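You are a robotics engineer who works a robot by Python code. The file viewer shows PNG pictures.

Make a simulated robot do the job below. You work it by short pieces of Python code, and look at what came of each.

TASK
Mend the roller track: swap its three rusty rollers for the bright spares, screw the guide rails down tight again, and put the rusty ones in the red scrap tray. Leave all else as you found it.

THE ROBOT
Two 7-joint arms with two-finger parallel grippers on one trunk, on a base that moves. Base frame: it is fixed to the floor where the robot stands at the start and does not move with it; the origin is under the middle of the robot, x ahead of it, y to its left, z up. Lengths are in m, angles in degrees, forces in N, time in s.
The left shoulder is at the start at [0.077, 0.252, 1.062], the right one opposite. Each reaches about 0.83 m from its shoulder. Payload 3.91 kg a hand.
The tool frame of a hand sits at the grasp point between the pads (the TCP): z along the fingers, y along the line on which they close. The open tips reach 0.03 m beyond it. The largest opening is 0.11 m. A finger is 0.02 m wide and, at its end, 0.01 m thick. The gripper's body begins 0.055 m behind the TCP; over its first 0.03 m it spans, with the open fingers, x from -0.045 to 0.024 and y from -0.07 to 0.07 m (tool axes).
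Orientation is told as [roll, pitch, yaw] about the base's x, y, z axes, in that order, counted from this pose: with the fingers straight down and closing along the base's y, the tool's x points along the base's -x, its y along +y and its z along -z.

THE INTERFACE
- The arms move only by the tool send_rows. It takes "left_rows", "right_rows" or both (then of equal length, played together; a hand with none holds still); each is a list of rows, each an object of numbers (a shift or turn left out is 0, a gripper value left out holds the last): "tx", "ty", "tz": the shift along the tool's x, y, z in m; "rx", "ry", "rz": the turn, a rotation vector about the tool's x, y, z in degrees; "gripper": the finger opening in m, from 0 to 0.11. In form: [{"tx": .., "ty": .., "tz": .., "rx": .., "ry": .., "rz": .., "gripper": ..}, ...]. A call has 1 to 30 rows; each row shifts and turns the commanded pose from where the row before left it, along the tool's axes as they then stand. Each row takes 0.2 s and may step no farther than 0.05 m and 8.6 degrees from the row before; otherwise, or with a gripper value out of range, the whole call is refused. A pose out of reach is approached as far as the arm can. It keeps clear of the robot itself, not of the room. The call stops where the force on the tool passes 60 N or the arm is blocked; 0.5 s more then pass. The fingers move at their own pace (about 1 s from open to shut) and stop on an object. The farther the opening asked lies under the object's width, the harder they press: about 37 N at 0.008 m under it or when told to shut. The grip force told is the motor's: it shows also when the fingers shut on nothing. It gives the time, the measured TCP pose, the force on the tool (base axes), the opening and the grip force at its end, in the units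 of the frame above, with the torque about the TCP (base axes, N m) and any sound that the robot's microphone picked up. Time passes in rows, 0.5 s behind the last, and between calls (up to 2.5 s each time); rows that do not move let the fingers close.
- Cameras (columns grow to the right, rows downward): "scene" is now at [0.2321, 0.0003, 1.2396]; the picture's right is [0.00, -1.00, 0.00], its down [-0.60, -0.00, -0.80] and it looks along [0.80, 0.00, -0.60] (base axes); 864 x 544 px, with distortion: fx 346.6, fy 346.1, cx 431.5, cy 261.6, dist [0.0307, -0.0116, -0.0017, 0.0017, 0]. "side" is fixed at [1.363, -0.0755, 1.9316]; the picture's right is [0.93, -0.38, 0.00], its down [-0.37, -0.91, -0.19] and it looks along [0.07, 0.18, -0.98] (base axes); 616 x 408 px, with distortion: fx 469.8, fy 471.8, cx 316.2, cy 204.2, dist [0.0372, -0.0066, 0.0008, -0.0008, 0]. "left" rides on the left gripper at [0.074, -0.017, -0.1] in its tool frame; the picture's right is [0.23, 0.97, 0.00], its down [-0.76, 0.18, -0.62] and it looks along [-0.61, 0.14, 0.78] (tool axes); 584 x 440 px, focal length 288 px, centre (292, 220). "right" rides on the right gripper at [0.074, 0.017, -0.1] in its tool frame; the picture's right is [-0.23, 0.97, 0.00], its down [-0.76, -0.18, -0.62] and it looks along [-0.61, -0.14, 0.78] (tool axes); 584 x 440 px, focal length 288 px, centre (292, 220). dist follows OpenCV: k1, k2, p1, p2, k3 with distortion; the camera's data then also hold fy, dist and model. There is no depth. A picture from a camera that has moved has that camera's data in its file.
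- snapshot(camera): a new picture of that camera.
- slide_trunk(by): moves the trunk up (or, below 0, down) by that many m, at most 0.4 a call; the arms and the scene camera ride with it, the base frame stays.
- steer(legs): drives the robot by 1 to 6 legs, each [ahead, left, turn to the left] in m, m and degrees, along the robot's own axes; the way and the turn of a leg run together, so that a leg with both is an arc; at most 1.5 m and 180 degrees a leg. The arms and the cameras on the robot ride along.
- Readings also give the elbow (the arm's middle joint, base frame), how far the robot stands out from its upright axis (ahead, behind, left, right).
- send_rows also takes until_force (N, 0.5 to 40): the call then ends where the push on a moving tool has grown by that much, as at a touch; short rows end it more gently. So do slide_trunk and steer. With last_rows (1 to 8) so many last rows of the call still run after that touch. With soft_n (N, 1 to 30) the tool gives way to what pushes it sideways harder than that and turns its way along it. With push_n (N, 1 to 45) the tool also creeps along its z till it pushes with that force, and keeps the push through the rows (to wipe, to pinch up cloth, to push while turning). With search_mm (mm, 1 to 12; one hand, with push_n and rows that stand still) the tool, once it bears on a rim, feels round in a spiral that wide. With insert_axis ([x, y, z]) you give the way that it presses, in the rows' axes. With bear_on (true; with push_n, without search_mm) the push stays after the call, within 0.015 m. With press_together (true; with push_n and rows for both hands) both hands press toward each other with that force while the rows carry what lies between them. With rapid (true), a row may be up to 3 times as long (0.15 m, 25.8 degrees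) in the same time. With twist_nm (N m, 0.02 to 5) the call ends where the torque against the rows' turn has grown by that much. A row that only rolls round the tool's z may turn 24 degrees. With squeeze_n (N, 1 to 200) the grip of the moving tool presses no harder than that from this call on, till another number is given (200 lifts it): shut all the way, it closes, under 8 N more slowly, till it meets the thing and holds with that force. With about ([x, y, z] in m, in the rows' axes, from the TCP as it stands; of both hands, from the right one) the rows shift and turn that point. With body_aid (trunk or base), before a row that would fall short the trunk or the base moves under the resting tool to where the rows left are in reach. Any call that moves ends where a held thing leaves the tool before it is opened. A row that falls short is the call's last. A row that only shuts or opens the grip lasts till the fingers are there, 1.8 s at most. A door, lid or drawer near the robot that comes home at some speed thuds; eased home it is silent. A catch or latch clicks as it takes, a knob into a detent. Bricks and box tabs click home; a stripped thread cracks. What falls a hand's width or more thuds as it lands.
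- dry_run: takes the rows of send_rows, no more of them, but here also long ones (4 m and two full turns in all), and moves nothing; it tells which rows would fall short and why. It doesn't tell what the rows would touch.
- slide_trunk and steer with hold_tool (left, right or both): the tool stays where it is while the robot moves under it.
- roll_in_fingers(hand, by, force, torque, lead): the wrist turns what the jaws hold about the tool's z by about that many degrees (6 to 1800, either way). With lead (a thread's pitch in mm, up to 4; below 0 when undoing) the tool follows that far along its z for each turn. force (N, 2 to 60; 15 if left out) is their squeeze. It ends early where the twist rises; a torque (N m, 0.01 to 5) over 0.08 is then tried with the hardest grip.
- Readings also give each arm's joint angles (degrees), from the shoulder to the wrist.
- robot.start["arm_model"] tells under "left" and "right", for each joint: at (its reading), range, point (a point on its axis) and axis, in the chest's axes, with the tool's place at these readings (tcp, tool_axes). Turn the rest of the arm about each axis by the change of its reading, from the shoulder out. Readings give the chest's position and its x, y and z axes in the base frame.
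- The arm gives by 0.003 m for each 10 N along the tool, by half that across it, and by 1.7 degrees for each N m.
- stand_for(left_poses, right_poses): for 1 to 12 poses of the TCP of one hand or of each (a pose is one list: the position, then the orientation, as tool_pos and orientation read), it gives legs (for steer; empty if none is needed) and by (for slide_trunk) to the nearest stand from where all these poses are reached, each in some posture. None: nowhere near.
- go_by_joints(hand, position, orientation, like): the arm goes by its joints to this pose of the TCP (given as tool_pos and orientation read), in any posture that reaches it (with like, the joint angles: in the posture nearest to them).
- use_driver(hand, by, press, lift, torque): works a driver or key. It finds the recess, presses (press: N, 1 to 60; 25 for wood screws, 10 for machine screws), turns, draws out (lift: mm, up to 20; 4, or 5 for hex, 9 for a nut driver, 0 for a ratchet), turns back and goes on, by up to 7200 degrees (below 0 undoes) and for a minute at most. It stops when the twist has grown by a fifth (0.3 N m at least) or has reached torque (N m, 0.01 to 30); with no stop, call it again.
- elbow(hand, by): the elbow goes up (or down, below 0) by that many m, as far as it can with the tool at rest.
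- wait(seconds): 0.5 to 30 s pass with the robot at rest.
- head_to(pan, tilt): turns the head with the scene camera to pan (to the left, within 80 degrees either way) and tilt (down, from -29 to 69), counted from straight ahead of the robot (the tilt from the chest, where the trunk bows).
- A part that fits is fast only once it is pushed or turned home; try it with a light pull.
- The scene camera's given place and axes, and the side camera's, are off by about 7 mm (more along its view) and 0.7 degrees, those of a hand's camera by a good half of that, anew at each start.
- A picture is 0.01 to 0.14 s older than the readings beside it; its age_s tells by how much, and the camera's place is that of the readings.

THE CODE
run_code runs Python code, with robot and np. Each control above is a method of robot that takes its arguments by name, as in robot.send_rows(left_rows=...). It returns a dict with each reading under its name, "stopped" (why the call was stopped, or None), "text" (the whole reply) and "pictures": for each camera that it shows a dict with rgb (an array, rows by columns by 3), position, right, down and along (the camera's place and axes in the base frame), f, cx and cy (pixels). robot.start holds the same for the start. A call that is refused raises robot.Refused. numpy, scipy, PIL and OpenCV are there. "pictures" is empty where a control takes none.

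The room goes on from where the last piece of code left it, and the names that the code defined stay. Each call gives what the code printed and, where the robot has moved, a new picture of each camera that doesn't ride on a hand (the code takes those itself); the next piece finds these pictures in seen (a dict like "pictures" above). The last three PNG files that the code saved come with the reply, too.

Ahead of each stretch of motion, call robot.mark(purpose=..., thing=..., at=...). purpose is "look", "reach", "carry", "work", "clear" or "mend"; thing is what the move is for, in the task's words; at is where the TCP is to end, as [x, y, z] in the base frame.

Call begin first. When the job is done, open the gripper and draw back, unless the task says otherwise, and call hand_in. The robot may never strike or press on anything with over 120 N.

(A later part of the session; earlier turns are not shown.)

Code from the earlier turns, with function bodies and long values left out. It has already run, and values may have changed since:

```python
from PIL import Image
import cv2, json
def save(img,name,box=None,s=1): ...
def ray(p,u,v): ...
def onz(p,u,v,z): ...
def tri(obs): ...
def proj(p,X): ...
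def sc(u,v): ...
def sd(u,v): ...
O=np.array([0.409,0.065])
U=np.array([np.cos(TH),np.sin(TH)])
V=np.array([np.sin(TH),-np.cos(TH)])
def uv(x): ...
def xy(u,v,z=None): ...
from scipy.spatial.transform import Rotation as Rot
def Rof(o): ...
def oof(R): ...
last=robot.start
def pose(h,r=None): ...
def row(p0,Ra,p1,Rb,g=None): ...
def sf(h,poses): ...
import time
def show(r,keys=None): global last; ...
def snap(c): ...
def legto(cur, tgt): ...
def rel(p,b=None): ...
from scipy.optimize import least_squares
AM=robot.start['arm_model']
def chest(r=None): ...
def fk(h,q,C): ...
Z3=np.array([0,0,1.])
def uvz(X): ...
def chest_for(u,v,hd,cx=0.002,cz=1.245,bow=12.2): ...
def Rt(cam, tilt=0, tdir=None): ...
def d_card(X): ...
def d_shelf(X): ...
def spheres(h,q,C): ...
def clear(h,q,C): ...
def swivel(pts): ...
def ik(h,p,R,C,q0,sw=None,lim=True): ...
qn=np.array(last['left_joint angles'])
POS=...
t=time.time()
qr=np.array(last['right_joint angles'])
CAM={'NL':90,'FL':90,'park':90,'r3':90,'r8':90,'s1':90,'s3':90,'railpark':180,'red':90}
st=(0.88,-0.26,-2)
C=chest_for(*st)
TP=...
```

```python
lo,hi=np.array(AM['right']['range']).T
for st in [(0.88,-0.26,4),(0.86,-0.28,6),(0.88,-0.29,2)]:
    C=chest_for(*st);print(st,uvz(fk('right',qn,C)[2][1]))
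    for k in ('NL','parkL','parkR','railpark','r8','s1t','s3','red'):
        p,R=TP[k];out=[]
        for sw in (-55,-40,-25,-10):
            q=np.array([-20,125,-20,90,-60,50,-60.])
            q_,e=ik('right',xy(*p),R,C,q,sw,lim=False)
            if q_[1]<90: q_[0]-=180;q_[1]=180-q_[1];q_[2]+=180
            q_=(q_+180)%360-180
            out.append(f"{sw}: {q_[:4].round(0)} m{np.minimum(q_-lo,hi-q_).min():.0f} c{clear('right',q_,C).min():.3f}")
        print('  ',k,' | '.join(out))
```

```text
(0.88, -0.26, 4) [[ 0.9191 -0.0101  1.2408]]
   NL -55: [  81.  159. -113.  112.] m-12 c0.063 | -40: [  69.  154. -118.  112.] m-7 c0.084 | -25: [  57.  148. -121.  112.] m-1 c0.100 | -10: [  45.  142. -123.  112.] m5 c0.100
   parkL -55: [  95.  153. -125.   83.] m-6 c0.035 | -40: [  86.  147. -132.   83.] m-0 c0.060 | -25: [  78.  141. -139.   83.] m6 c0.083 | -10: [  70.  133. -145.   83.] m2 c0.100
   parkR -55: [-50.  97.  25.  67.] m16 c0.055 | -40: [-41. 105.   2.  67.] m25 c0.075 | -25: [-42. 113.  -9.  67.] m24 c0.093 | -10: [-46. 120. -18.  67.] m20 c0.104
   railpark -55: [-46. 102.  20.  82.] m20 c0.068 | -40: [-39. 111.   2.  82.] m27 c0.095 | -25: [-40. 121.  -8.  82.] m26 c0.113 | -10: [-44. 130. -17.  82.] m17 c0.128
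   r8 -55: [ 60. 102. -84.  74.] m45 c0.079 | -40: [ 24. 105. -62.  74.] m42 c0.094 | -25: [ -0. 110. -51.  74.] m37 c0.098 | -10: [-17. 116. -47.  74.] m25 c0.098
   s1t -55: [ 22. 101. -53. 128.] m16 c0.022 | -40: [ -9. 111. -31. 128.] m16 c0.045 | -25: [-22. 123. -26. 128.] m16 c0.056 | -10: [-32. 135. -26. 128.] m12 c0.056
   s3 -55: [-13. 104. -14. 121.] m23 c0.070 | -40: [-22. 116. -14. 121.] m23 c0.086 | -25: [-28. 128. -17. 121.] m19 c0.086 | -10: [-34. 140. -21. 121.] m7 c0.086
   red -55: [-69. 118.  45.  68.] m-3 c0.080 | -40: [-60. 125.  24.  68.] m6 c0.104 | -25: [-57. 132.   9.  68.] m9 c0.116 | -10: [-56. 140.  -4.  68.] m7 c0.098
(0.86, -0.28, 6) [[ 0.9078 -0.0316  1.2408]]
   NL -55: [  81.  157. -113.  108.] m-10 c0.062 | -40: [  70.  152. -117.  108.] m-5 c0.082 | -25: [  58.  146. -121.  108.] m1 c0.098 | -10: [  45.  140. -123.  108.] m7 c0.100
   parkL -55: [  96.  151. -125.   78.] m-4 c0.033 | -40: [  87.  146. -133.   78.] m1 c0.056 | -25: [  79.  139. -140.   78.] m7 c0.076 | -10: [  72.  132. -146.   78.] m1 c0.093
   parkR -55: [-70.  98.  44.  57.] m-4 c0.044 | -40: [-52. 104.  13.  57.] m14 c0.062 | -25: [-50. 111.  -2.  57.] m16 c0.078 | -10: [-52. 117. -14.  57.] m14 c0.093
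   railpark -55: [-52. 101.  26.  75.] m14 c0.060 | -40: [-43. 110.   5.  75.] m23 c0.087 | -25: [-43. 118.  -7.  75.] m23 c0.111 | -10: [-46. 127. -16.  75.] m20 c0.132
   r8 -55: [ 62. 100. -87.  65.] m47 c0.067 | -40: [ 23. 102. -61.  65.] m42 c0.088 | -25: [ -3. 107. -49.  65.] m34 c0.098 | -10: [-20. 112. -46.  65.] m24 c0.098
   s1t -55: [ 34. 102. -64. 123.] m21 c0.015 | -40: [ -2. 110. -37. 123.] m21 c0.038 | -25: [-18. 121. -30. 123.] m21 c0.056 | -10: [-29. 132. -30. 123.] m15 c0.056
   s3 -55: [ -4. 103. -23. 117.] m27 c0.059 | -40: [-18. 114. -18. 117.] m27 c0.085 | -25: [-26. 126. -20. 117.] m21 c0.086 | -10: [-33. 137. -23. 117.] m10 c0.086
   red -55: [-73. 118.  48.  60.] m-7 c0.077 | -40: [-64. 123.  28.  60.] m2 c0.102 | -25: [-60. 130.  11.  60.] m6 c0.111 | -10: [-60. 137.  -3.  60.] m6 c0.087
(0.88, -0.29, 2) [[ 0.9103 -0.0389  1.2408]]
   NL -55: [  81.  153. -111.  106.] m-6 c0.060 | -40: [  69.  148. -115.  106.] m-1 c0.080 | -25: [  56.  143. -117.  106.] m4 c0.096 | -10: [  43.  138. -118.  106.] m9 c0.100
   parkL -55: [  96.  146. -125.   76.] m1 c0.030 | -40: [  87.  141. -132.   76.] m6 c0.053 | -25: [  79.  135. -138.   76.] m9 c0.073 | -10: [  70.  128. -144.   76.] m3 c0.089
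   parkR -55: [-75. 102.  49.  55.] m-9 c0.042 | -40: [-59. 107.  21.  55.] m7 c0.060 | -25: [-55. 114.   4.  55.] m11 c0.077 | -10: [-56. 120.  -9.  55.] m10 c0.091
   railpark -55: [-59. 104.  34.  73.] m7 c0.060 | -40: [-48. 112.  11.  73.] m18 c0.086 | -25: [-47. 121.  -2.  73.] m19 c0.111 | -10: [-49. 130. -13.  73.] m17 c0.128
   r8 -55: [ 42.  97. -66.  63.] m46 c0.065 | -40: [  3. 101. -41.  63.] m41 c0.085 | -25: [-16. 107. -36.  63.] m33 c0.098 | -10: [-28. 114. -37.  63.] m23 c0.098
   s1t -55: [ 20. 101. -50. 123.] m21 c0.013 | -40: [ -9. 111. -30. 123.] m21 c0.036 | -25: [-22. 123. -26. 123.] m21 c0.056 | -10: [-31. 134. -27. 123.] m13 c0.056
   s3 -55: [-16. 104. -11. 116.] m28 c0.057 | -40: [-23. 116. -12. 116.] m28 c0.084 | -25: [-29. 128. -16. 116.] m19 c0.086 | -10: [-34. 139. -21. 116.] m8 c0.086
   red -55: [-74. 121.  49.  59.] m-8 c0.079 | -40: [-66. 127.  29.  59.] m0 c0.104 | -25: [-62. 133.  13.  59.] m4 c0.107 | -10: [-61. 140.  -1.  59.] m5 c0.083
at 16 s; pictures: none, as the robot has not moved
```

```python
ST=(0.88,-0.27,1)
Cf=chest_for(*ST);Cn=chest()
qh,e=ik('right',xy(1.12,0.34,1.21),Rt(75),Cf,np.array([30,135,-36,104,-49,73,-106.]),-52);print(qh.round(1),e)
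def relz(p): return np.r_[rel(p),p[2]]
for s in np.linspace(0,1,6):
    q=qr+(qh-qr)*s;p,T,pts,_=fk('right',q,Cn);print('R',relz(p).round(3),relz(pts[3]).round(3),clear('right',q,Cn).round(3))
ql=np.array([8,14,-25,50,-40,35,-70.])
for s in np.linspace(0,1,6):
    q=qn+(ql-qn)*s;p,T,pts,_=fk('left',q,Cn);print('L',relz(p).round(3),relz(pts[3]).round(3),uv(p).round(3),clear('left',q,Cn).round(3))
ql=np.array([-15,12,0,50,-20,20,-70.])
for s in np.linspace(0,1,6):
    q=qn+(ql-qn)*s;p,T,pts,_=fk('left',q,Cn);print('L2',relz(p).round(3),relz(pts[3]).round(3),relz(pts[5]).round(3),uv(p).round(3),clear('left',q,Cn).round(3),np.round(T[:,2],2))
```

```text
[ 35.7 136.7 -40.9 102.8 -49.6  75.2 -92.9] 3.775157221108652e-15
R [ 0.462 -0.189  1.253] [ 0.304 -0.417  1.308] [0.272 0.627 0.598]
R [ 0.453 -0.303  1.171] [ 0.235 -0.508  1.239] [0.269 0.743 0.566]
R [ 0.402 -0.415  1.113] [ 0.129 -0.567  1.22 ] [0.371 0.743 0.606]
R [ 0.328 -0.514  1.1  ] [ 0.024 -0.584  1.263] [0.499 0.743 0.676]
R [ 0.26  -0.584  1.138] [-0.042 -0.559  1.354] [0.575 0.743 0.742]
R [ 0.23  -0.613  1.211] [-0.048 -0.493  1.461] [0.593 0.743 0.772]
L [0.343 0.131 1.196] [0.319 0.407 1.248] [ 0.772 -0.172] [0.354 0.056 0.749]
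L [0.363 0.064 1.15 ] [0.314 0.39  1.154] [ 0.707 -0.145] [0.27  0.073 0.656]
L [0.409 0.024 1.096] [0.279 0.373 1.063] [ 0.672 -0.095] [0.156 0.094 0.601]
L [0.465 0.027 0.987] [0.214 0.356 0.987] [ 0.681 -0.04 ] [0.064 0.118 0.602]
L [0.463 0.078 0.802] [0.126 0.338 0.935] [ 0.732 -0.047] [0.06  0.144 0.643]
L [0.325 0.162 0.587] [0.025 0.321 0.914] [ 0.801 -0.193] [0.317 0.171 0.819]
L2 [0.343 0.131 1.196] [0.319 0.407 1.248] [0.343 0.132 1.386] [ 0.772 -0.172] [0.354 0.056 0.749] [-0. -0. -1.]
L2 [0.355 0.056 1.162] [0.307 0.389 1.133] [0.443 0.163 1.292] [ 0.699 -0.152] [0.267 0.075 0.653] [-0.71  0.13 -0.69]
L2 [0.423 0.037 1.121] [0.249 0.372 1.027] [0.495 0.213 1.126] [ 0.687 -0.082] [0.144 0.098 0.607] [-0.99 -0.12 -0.03]
L2 [0.499 0.101 0.976] [0.152 0.355 0.951] [0.447 0.274 0.917] [ 0.758 -0.014] [0.051 0.125 0.612] [-0.67 -0.68  0.31]
L2 [0.433 0.229 0.718] [0.029 0.339 0.918] [0.273 0.33  0.73 ] [ 0.878 -0.092] [0.202 0.14  0.753] [-0.06 -1.   -0.06]
L2 [0.117 0.36  0.504] [-0.1    0.322  0.938] [-0.007  0.368  0.647] [ 0.977 -0.42 ] [0.529 0.088 1.045] [ 0.28 -0.59 -0.76]
at 16 s; pictures: none, as the robot has not moved
```

```python
for ql in ([-25,15,-10,85,-40,45,-80],[-20,18,-15,75,-75,30,-89],[-30,18,-12,95,-10,60,-89]):
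    ql=np.array(ql,float);print(ql)
    pe=fk('left',ql,Cn)[0];ps=fk('left',qn,Cn)[0];n=(pe-ps)/np.linalg.norm(pe-ps)
    for s in np.linspace(0,1,6):
        q=qn+(ql-qn)*s;p,T,pts,_=fk('left',q,Cn);print('  ',relz(p).round(3),relz(pts[3]).round(3),relz(pts[5]).round(3),uv(p).round(3),clear('left',q,Cn).round(3),round(np.linalg.norm(np.cross(p-ps,n)),3))
```

```text
[-25.  15. -10.  85. -40.  45. -80.]
   [0.343 0.131 1.196] [0.319 0.407 1.248] [0.343 0.132 1.386] [ 0.772 -0.172] [0.354 0.056 0.749] 0.0
   [0.323 0.069 1.13 ] [0.302 0.392 1.122] [0.411 0.148 1.278] [ 0.708 -0.185] [0.281 0.073 0.684] 0.067
   [0.32  0.031 1.081] [0.232 0.377 1.012] [0.434 0.176 1.13 ] [ 0.671 -0.184] [0.195 0.095 0.664] 0.109
   [0.336 0.033 1.002] [0.119 0.363 0.941] [0.387 0.212 0.962] [ 0.674 -0.169] [0.154 0.121 0.714] 0.123
   [0.314 0.081 0.864] [-0.017  0.348  0.923] [0.255 0.254 0.812] [ 0.719 -0.195] [0.209 0.149 0.792] 0.105
   [0.183 0.168 0.702] [-0.15   0.334  0.967] [0.047 0.298 0.731] [ 0.792 -0.335] [0.405 0.177 0.971] 0.0
[-20.  18. -15.  75. -75.  30. -89.]
   [0.343 0.131 1.196] [0.319 0.407 1.248] [0.343 0.132 1.386] [ 0.772 -0.172] [0.354 0.056 0.749] 0.0
   [0.356 0.064 1.121] [0.303 0.395 1.128] [0.42  0.152 1.277] [ 0.707 -0.152] [0.27  0.07  0.675] 0.082
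   [0.379 0.027 1.038] [0.238 0.383 1.021] [0.45  0.183 1.121] [ 0.673 -0.125] [0.178 0.088 0.649] 0.145
   [0.389 0.036 0.909] [0.133 0.371 0.949] [0.403 0.222 0.943] [ 0.682 -0.116] [0.107 0.111 0.68 ] 0.182
   [0.323 0.093 0.734] [0.005 0.36  0.925] [0.264 0.266 0.786] [ 0.732 -0.187] [0.209 0.135 0.792] 0.154
   [0.129 0.191 0.578] [-0.123  0.349  0.956] [0.045 0.311 0.7  ] [ 0.81  -0.391] [0.433 0.16  0.982] 0.0
[-30.  18. -12.  95. -10.  60. -89.]
   [0.343 0.131 1.196] [0.319 0.407 1.248] [0.343 0.132 1.386] [ 0.772 -0.172] [0.354 0.056 0.749] 0.0
   [0.294 0.082 1.13 ] [0.299 0.395 1.118] [0.402 0.148 1.272] [ 0.718 -0.215] [0.284 0.07  0.693] 0.064
   [0.267 0.056 1.101] [0.222 0.383 1.007] [0.415 0.173 1.125] [ 0.69 -0.24] [0.209 0.09  0.683] 0.099
   [0.274 0.064 1.06 ] [0.102 0.372 0.939] [0.361 0.206 0.968] [ 0.699 -0.234] [0.18  0.113 0.74 ] 0.091
   [0.272 0.112 0.963] [-0.038  0.361  0.931] [0.231 0.246 0.834] [ 0.746 -0.24 ] [0.25  0.139 0.83 ] 0.062
   [0.191 0.195 0.826] [-0.17   0.35   0.986] [0.038 0.29  0.766] [ 0.82  -0.329] [0.406 0.163 0.986] 0.0
at 16 s; pictures: none, as the robot has not moved
```

```python
ql=np.array([-35,18,-2,85,-20,20,-89.])
pl,Tl,pts,_=fk('left',ql,Cn);print(relz(pl),relz(pts[3]),relz(pts[5]))
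ph,Th,pts,_=fk('right',qh,Cn)
def brief(r,h='right'):
    global last
    last=r
    q=np.array(r[h+'_joint angles']);C=chest(r);pts=fk(h,q,C)[2]
    print('t',r['clock'],'stop',r['stopped'],'| uvz',uvz(np.array(r[h+'_tool_pos']))[0],'o',r[h+'_orientation'],'F',r[h+'_ft_force'],'M',r[h+'_moment'],'w',r[h+'_width'],r[h+'_finger_force'])
    print('   q',q,'sw',round(swivel(pts)),'clr',clear(h,q,C).round(3))
    known=('clock','left_','right_','trunk travel','robot x','stands out','chest','head pan')
    for l in r['text'].split('\n'):
        if not l.startswith(known): print('   >>',l)
robot.mark(purpose='clear',thing='idle left arm, out of the way of the shelf',at=[float(x) for x in pl])
r=robot.go_by_joints(hand='left',position=pl.tolist(),orientation=[float(x) for x in oof(Tl)],like=ql.tolist());brief(r,'left')
robot.mark(purpose='reach',thing='nut of the guide rail',at=[float(x) for x in xy(1.12,0.34,1.21)])
r=robot.go_by_joints(hand='right',position=ph.tolist(),orientation=[float(x) for x in oof(Th)],like=qh.tolist());brief(r)
print(r['stands out'],r['robot x, y, heading'],r['chest position'])
```

```text
[0.1226 0.3209 0.632 ] [-0.1901  0.3549  1.0043] [-0.0262  0.3622  0.7427]
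t 22.2 stop None | uvz [ 0.9367 -0.411   0.6322] o [51.4, 21.1, 177.7] F [-0.6, -0.2, 0.7] M [0.0, 0.0, 0.04] w 0.11 0.1
   q [-35.   17.1  -0.9  85.4 -23.4  20.  -86.3] sw 54 clr [0.501 0.115 1.063]
t 26.8 stop None | uvz [ 0.02   -0.2078  1.2112] o [-0.2, 0.1, -167.3] F [-0.5, -0.2, -0.3] M [0.02, 0.0, 0.02] w 0.1101 0.0
   q [ 37.2 135.5 -40.1 102.5 -50.9  77.1 -91.6] sw -54 clr [0.593 0.745 0.772]
[0.3, 0.28, 0.439, 0.661] [0.7718, 0.7617, -61.1] [0.7724, 0.7599, 1.2431]
at 27 s; pictures: scene, side
```

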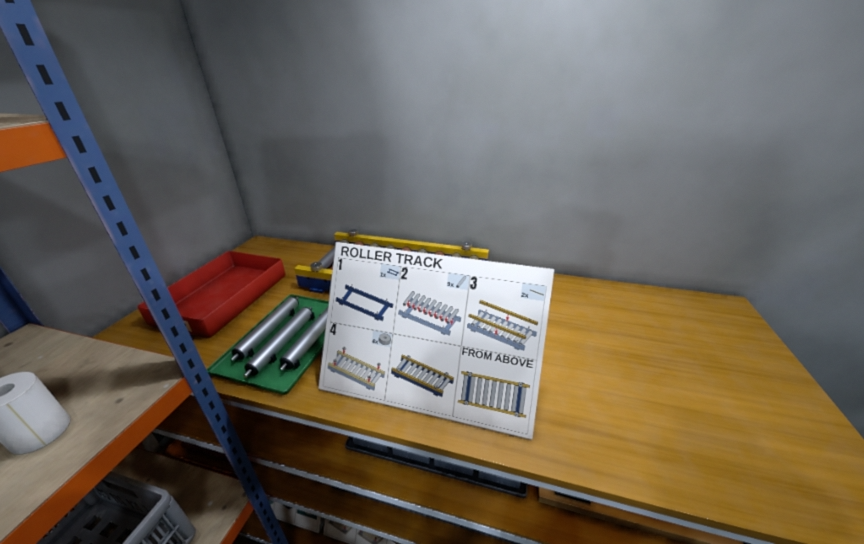

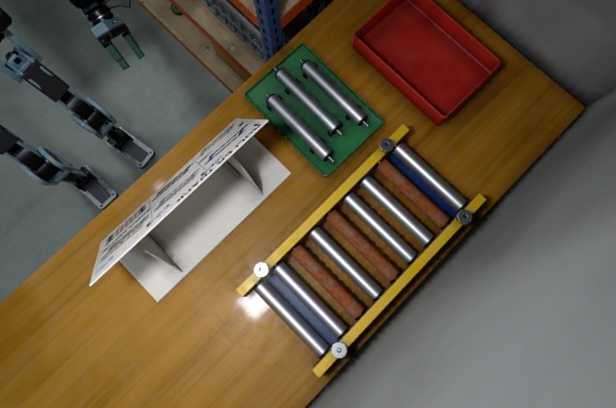

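```python
S3=seen['scene'];D3=seen['side']
save(S3['rgb'],'a.png',(120,220,370,410),5)
save(S3['rgb'],'b.png',(310,225,570,445),5)
# draw my model of post and card
img=np.ascontiguousarray(S3['rgb']).astype(np.uint8).copy()
def line(img,p,a,b,c=(255,0,0),s=1):
    X=np.array([xy(*(np.array(a)+(np.array(b)-np.array(a))*t)) for t in np.linspace(0,1,20)])
    ok=((X-p['position'])@p['along'])>0.03
    cv2.polylines(img,[(proj(p,X[ok])*s).astype(np.int32)],False,c,1)
line(img,S3,(1.172,-0.012,0),(1.172,-0.012,1.6));line(img,S3,(0,0,0.86),(1.6,0,0.86));line(img,S3,(0.568,0.21,1.128),(0.99,0.21,1.128));line(img,S3,(0.568,0.055,.86),(0.99,0.055,.86));line(img,S3,(0,0.64,0.86),(1.6,0.64,0.86))
save(img,'o.png',s=1.6)
```

```text
at 27 s; pictures: a.png, b.png, o.png
```

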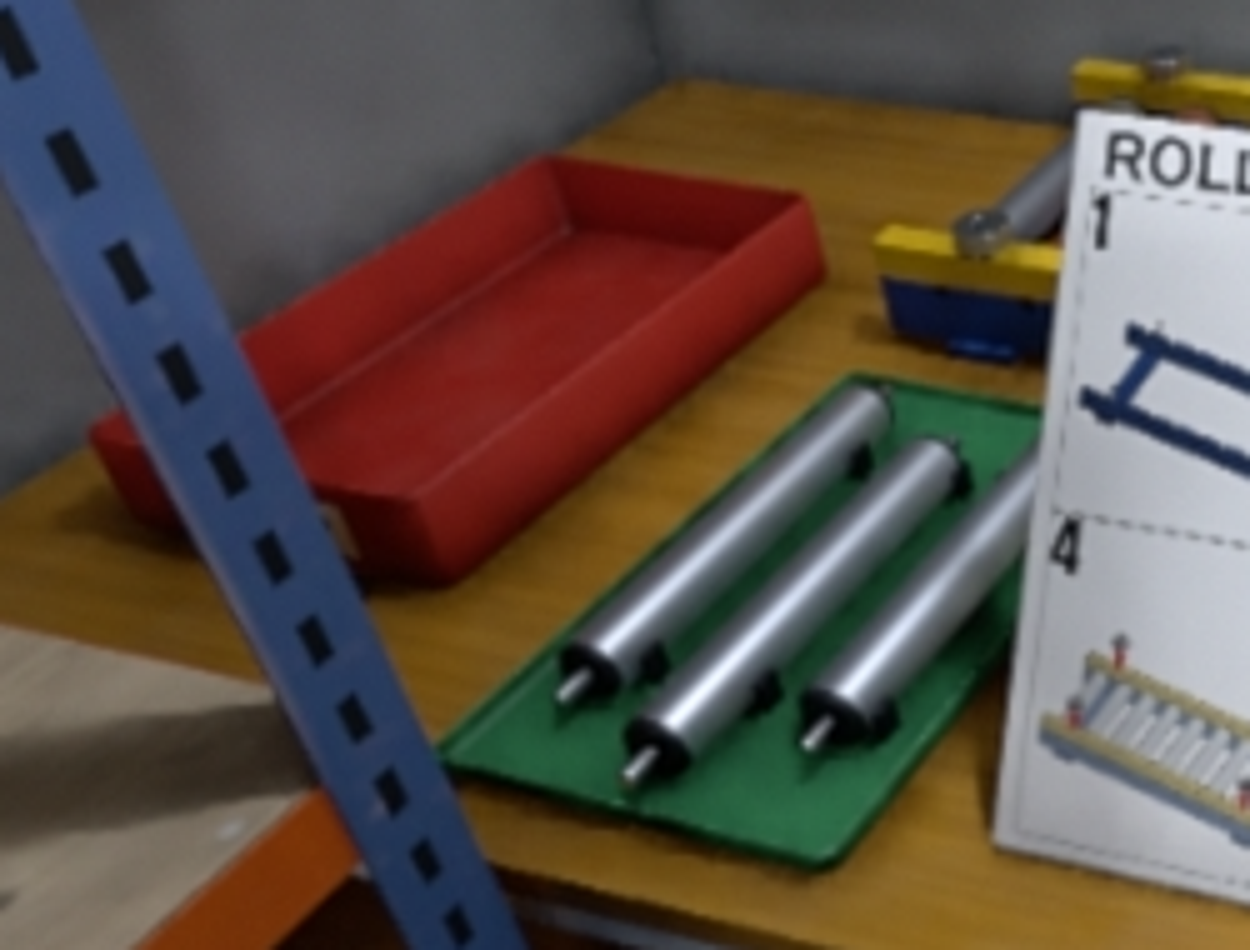

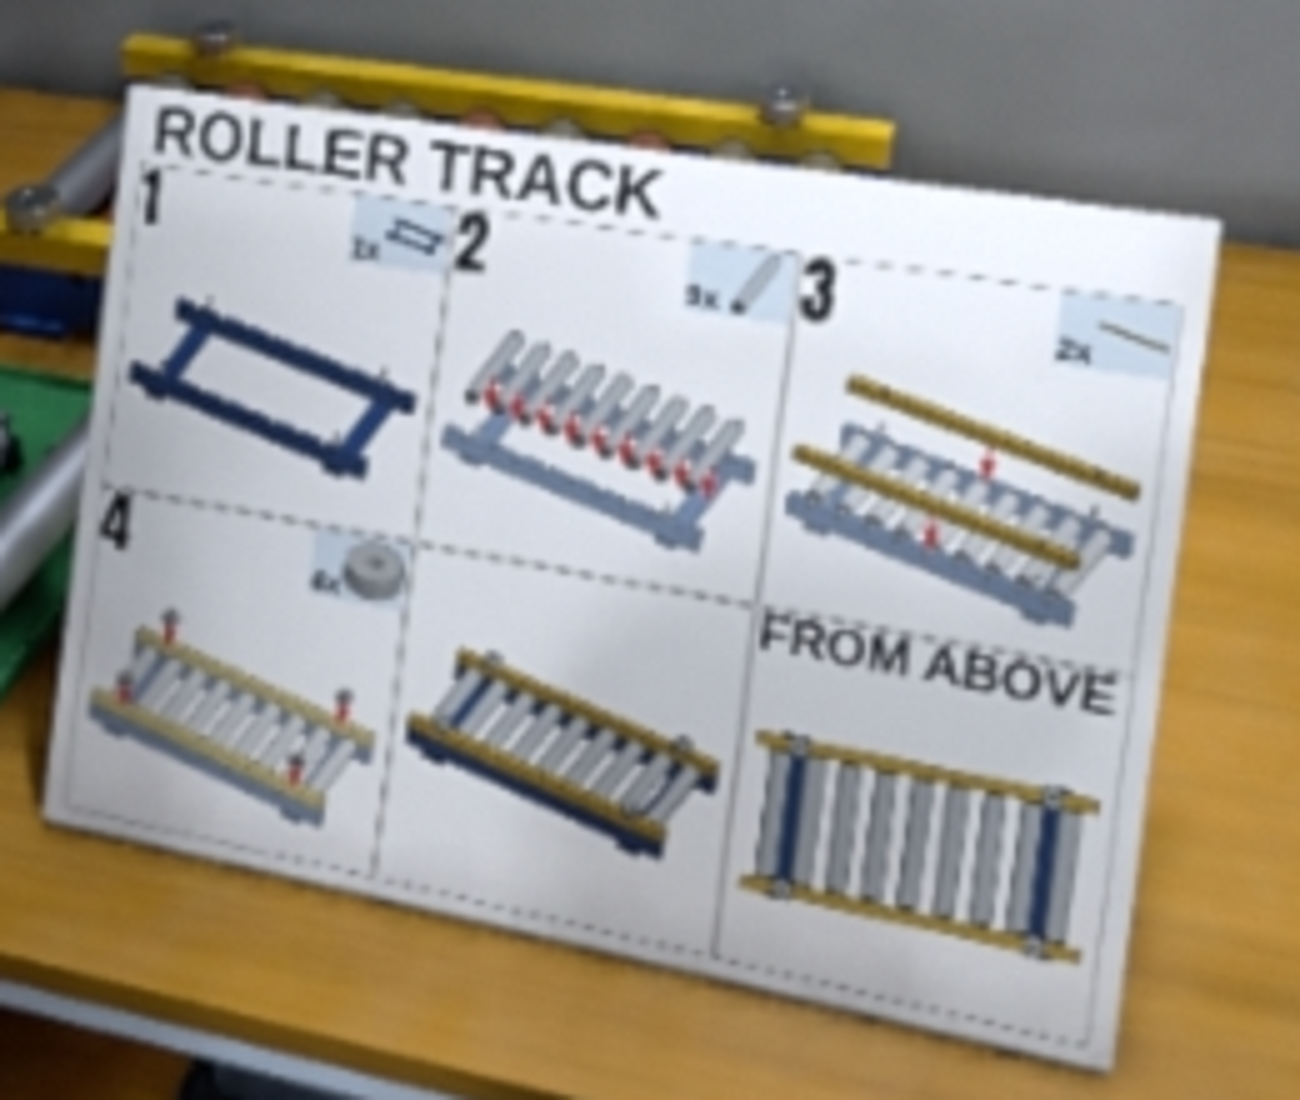

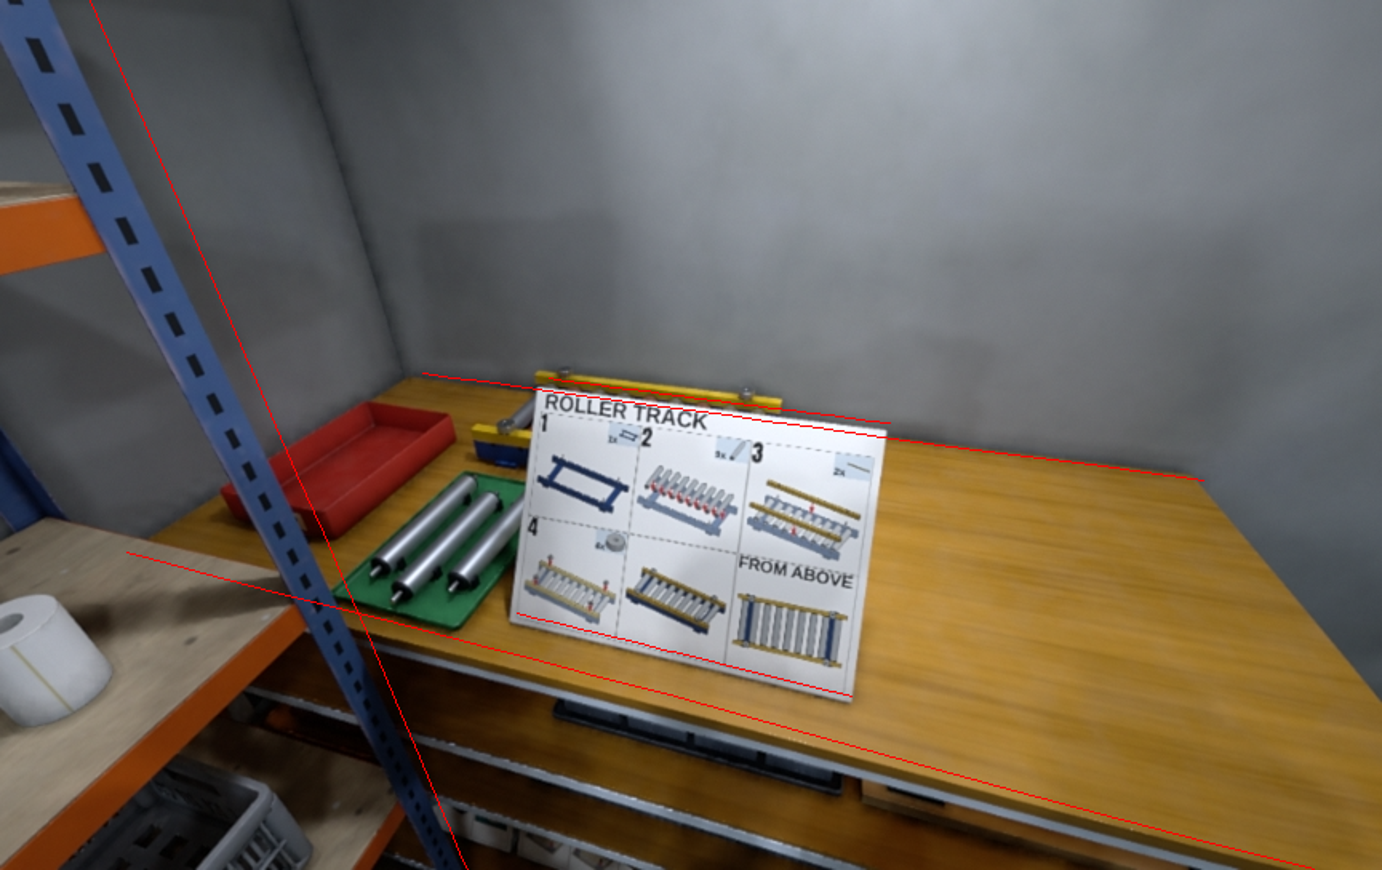

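```python
cur=last['robot x, y, heading'];tg=list(xy(ST[0],ST[1]))+[ST[2]+23]
leg=legto(cur,tg);print(leg)
robot.mark(purpose='reach',thing='nut of the guide rail',at=[float(x) for x in xy(1.12,0.34,1.21)])
robot.head_to(pan=-50,tilt=30)
r=robot.steer(legs=[leg]);brief(r);print(r['stands out'],r['robot x, y, heading'],uv(r['robot x, y, heading']),r['chest position'])
H=[]
def hs(name='h.png',s=2):
    rr=robot.snapshot(camera='right');p=rr['pictures']['right'];p=dict(p)
    p['tcp']=np.array(rr.get('right_tool_pos',last['right_tool_pos']));p['R']=Rof(rr.get('right_orientation',last['right_orientation']))
    H.append(p);save(p['rgb'],name,s=s);print('H',len(H)-1);return p
p=hs()
```

```text
[0.39225356384869153, 0.01078448225074402, 85.1]
t 36.4 stop stopped in leg 1: the robot was blocked (the scanner: something stands in the base's way); the commanded pose is now the measured one | uvz [0.8182 0.3785 1.2123] o [-0.2, 0.1, -101.6] F [0.0, 0.1, 0.0] M [-0.01, -0.01, 0.0] w 0.1101 0.1
   q [ 37.2 135.5 -40.1 102.5 -50.9  77.1 -91.7] sw -54 clr [0.183 0.367 0.193]
   >> stops so far: 1
   >> stopped in leg 1: the robot was blocked (the scanner: something stands in the base's way); the commanded pose is now the measured one
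[0.3, 0.28, 0.439, 0.661] [1.0369, 0.6339, 4.5] [ 0.8003 -0.2783] [1.0341, 0.6302, 1.245]
H 0
at 36 s; pictures: scene, side, h.png
```

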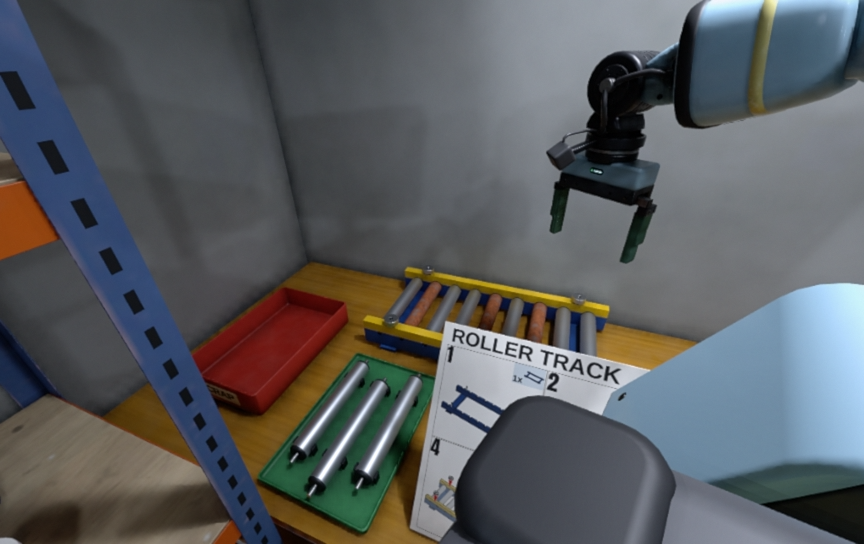

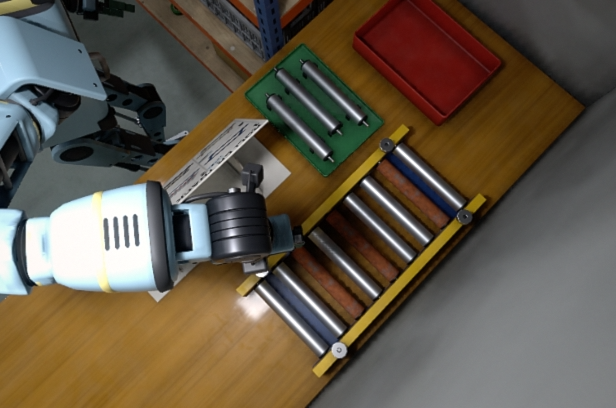

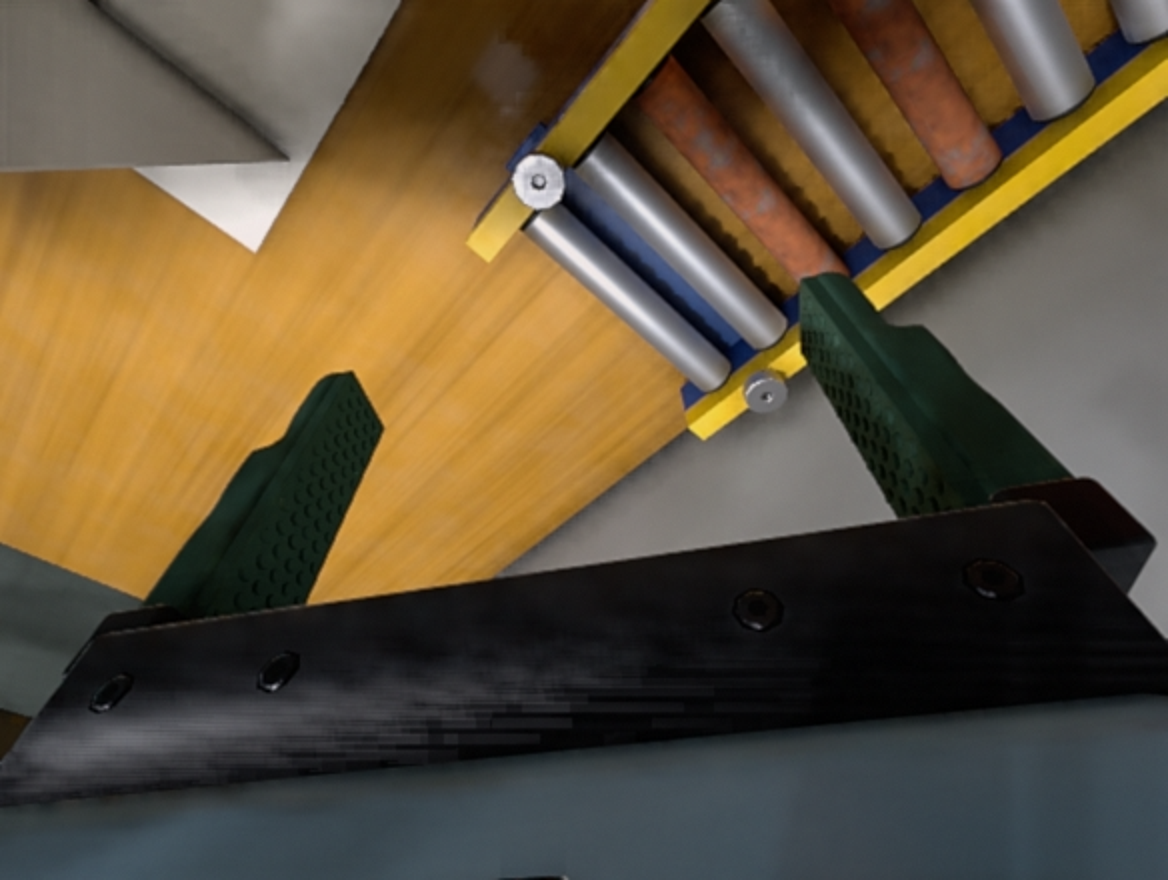

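```python
from scipy.spatial.transform import Slerp
def path_rows(wps,p0=None,R0_=None,vmax=0.04,wmax=8.0,g=None,ease=True,blend=0.0,nmin=1):
    # wps: list of (pos,R[,gripper]); evenly timed, eased at both ends, corners rounded by blend
    if p0 is None: p0,R0_=pose('right')
    Ps=[np.array(p0)]+[np.array(w[0],float) for w in wps];Rs=[R0_]+[w[1] for w in wps]
    c=[0]
    for i in range(len(wps)):
        c.append(c[-1]+max(np.linalg.norm(Ps[i+1]-Ps[i])/vmax,np.degrees(Rot.from_matrix(Rs[i].T@Rs[i+1]).magnitude())/wmax,1e-3))
    c=np.array(c);T=c[-1];sl=Slerp(c,Rot.from_matrix(np.array(Rs)));Ps=np.array(Ps)
    n=max(int(np.ceil(T+(1.0 if ease and T>1.5 else 0))),nmin)
    w=np.ones(n)
    if ease and n>=3: w[0]=w[-1]=0.5
    s=np.cumsum(w)/w.sum()*T
    def at(t): return np.array([np.interp(t,c,Ps[:,k]) for k in range(3)])
    rows=[];pp,RR=Ps[0],R0_;poses=[]
    for j,t in enumerate(s):
        t=min(t,T);b=min(blend,t,T-t)
        p=np.mean([at(t+x) for x in np.linspace(-b,b,9)],0) if b>0 else at(t)
        R=sl([t]).as_matrix()[0];k=min(np.searchsorted(c,t-1e-9),len(wps))
        gg=wps[k-1][2] if len(wps[k-1])>2 else g
        rows.append(row(pp,RR,p,R,gg));pp,RR=p,R;poses.append((p,R))
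    return rows
def go(wps,dry=True,kw={},**k):
    rows=path_rows(wps,**k)
    if dry:
        d=robot.dry_run(right_rows=rows[:30])['text']
        if not d.startswith('every row'): print('DRY:',d);return None
    for i in range(0,len(rows),30):
        r=robot.send_rows(right_rows=rows[i:i+30],**kw)
        if r['stopped']: break
    brief(r);return r
def mark(purpose,thing,p): robot.mark(purpose=purpose,thing=thing,at=[round(float(x),4) for x in p])
print(uv(onz(H[0],538.5/2-.25,181/2-.25,0.955)),uv(onz(H[0],766/2-.25,396/2-.25,0.955)))
mark('reach','near nut of the guide rail',xy(0.785,0.368,0.975))
r=go([(xy(0.787,0.368,1.10),Rt(15))],g=0.05)
p=hs()
```

```text
[0.7896 0.3677] [0.7872 0.5879]
t 38.2 stop None | uvz [0.786  0.3682 1.0977] o [0.0, 0.1, -141.9] F [-0.6, -0.6, 0.1] M [-0.01, 0.0, 0.03] w 0.0493 0.0
   q [ 35.4 134.4 -56.4 112.7 -55.8  56.3 -52. ] sw -44 clr [0.094 0.367 0.193]
   >> right joints allow a turn about the tool's z of: [240.0, -130.0]
   >> stops so far: 1
H 1
at 38 s; pictures: scene, side, h.png
```

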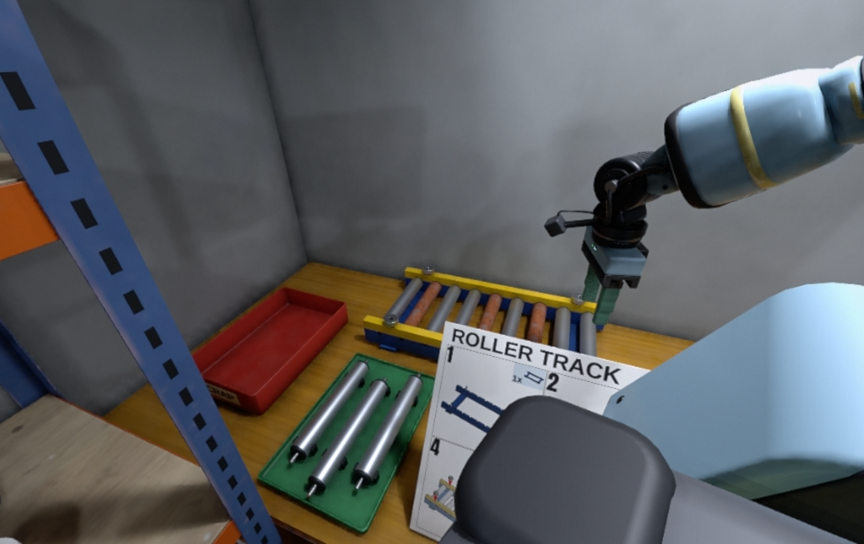

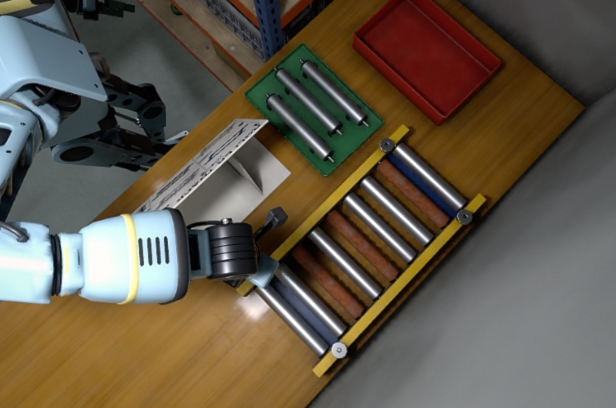

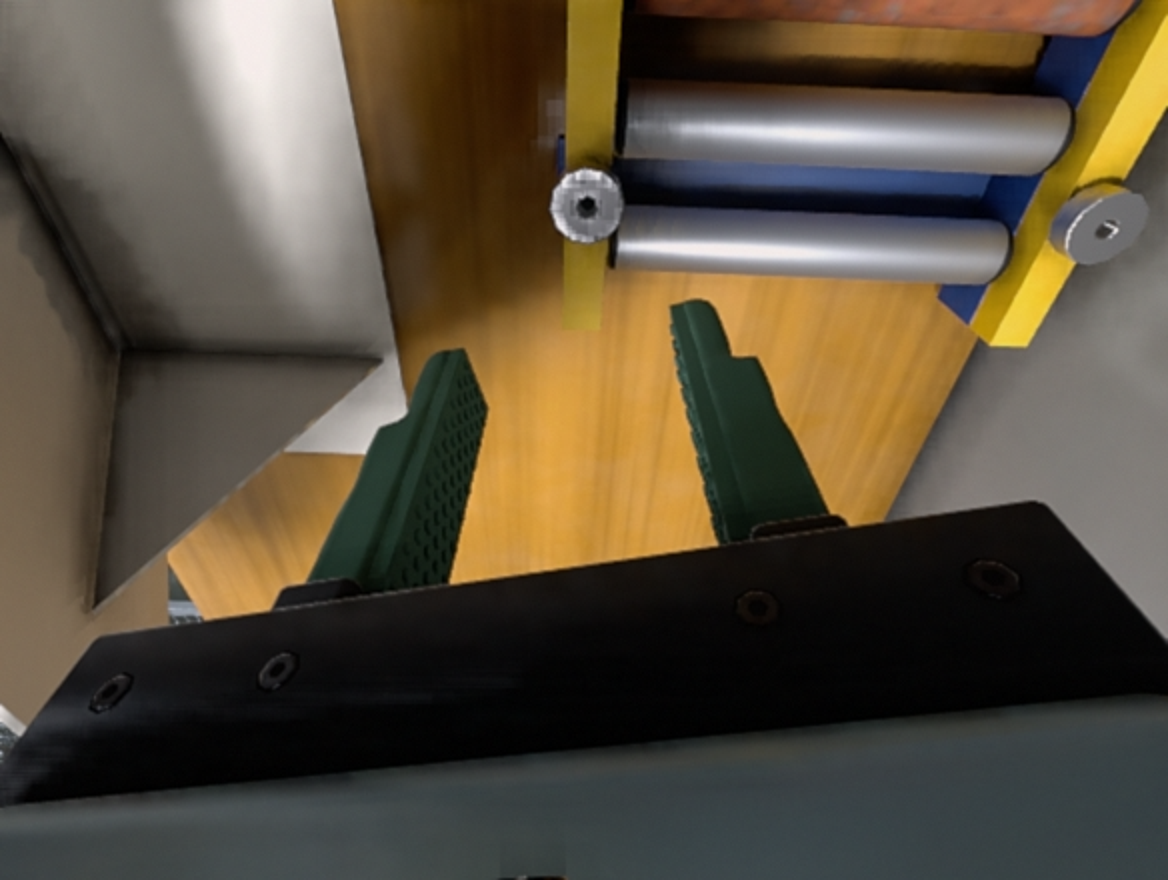

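```python
def crops(items,name,half=20,s=10):
    tiles=[]
    for img,(u,v) in items:
        u0,v0=int(round(u))-half,int(round(v))-half
        im=Image.fromarray(np.asarray(img).astype(np.uint8)).crop((u0,v0,u0+2*half,v0+2*half)).resize((2*half*s,2*half*s),Image.BICUBIC)
        a=np.array(im).astype(float);a=(255*(a/255)**0.75).astype(np.uint8).copy()
        x=int((u-u0+.5)*s);y=int((v-v0+.5)*s)
        cv2.drawMarker(a,(x,y),(255,0,255),cv2.MARKER_CROSS,14,1)
        cv2.putText(a,f'{u:.1f},{v:.1f}',(3,14),cv2.FONT_HERSHEY_SIMPLEX,.5,(0,255,255),1);tiles.append(a)
    n=min(len(tiles),max(1,1600//(2*half*s)))
    while len(tiles)%n: tiles.append(np.zeros_like(tiles[0]))
    Image.fromarray(np.vstack([np.hstack(tiles[i:i+n]) for i in range(0,len(tiles),n)])).save(name)
it=[]
for k,w in((0,0.1101),(1,0.0493)):
    p=H[k];print(p['tcp'],p['R'].T@(p['position']-p['tcp']),p['R'].T@p['right'],p['R'].T@p['down'],p['R'].T@p['along'],p['f'])
    for sy in(-1,1):
        for sx in(1,-1):
            it.append((p['rgb'],proj(p,p['tcp']+p['R']@[0.01*sx,sy*w/2,0.03])[0]))
crops(it,'f.png')
crops([(H[0]['rgb'],(269,90.3)),(H[0]['rgb'],(382.8,197.8)),(H[0]['rgb'],(243.8,130.5)),(H[0]['rgb'],(351.5,219.5)),(H[1]['rgb'],(293,102.5)),(H[1]['rgb'],(553,114.3)),(H[1]['rgb'],(299.5,164.5)),(H[1]['rgb'],(513.5,173))],'g.png')
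```

```text
[1.31   0.0363 1.2123] [ 0.0744  0.018  -0.0981] [-0.2274  0.9738  0.0001] [-0.7616 -0.1778 -0.6232] [-0.6068 -0.1419  0.782 ] 288.1
[1.2764 0.0332 1.0977] [ 0.0734  0.0186 -0.0996] [-0.227   0.9739  0.002 ] [-0.7611 -0.1761 -0.6242] [-0.6076 -0.1433  0.7811] 288.1
at 38 s; pictures: f.png, g.png
```

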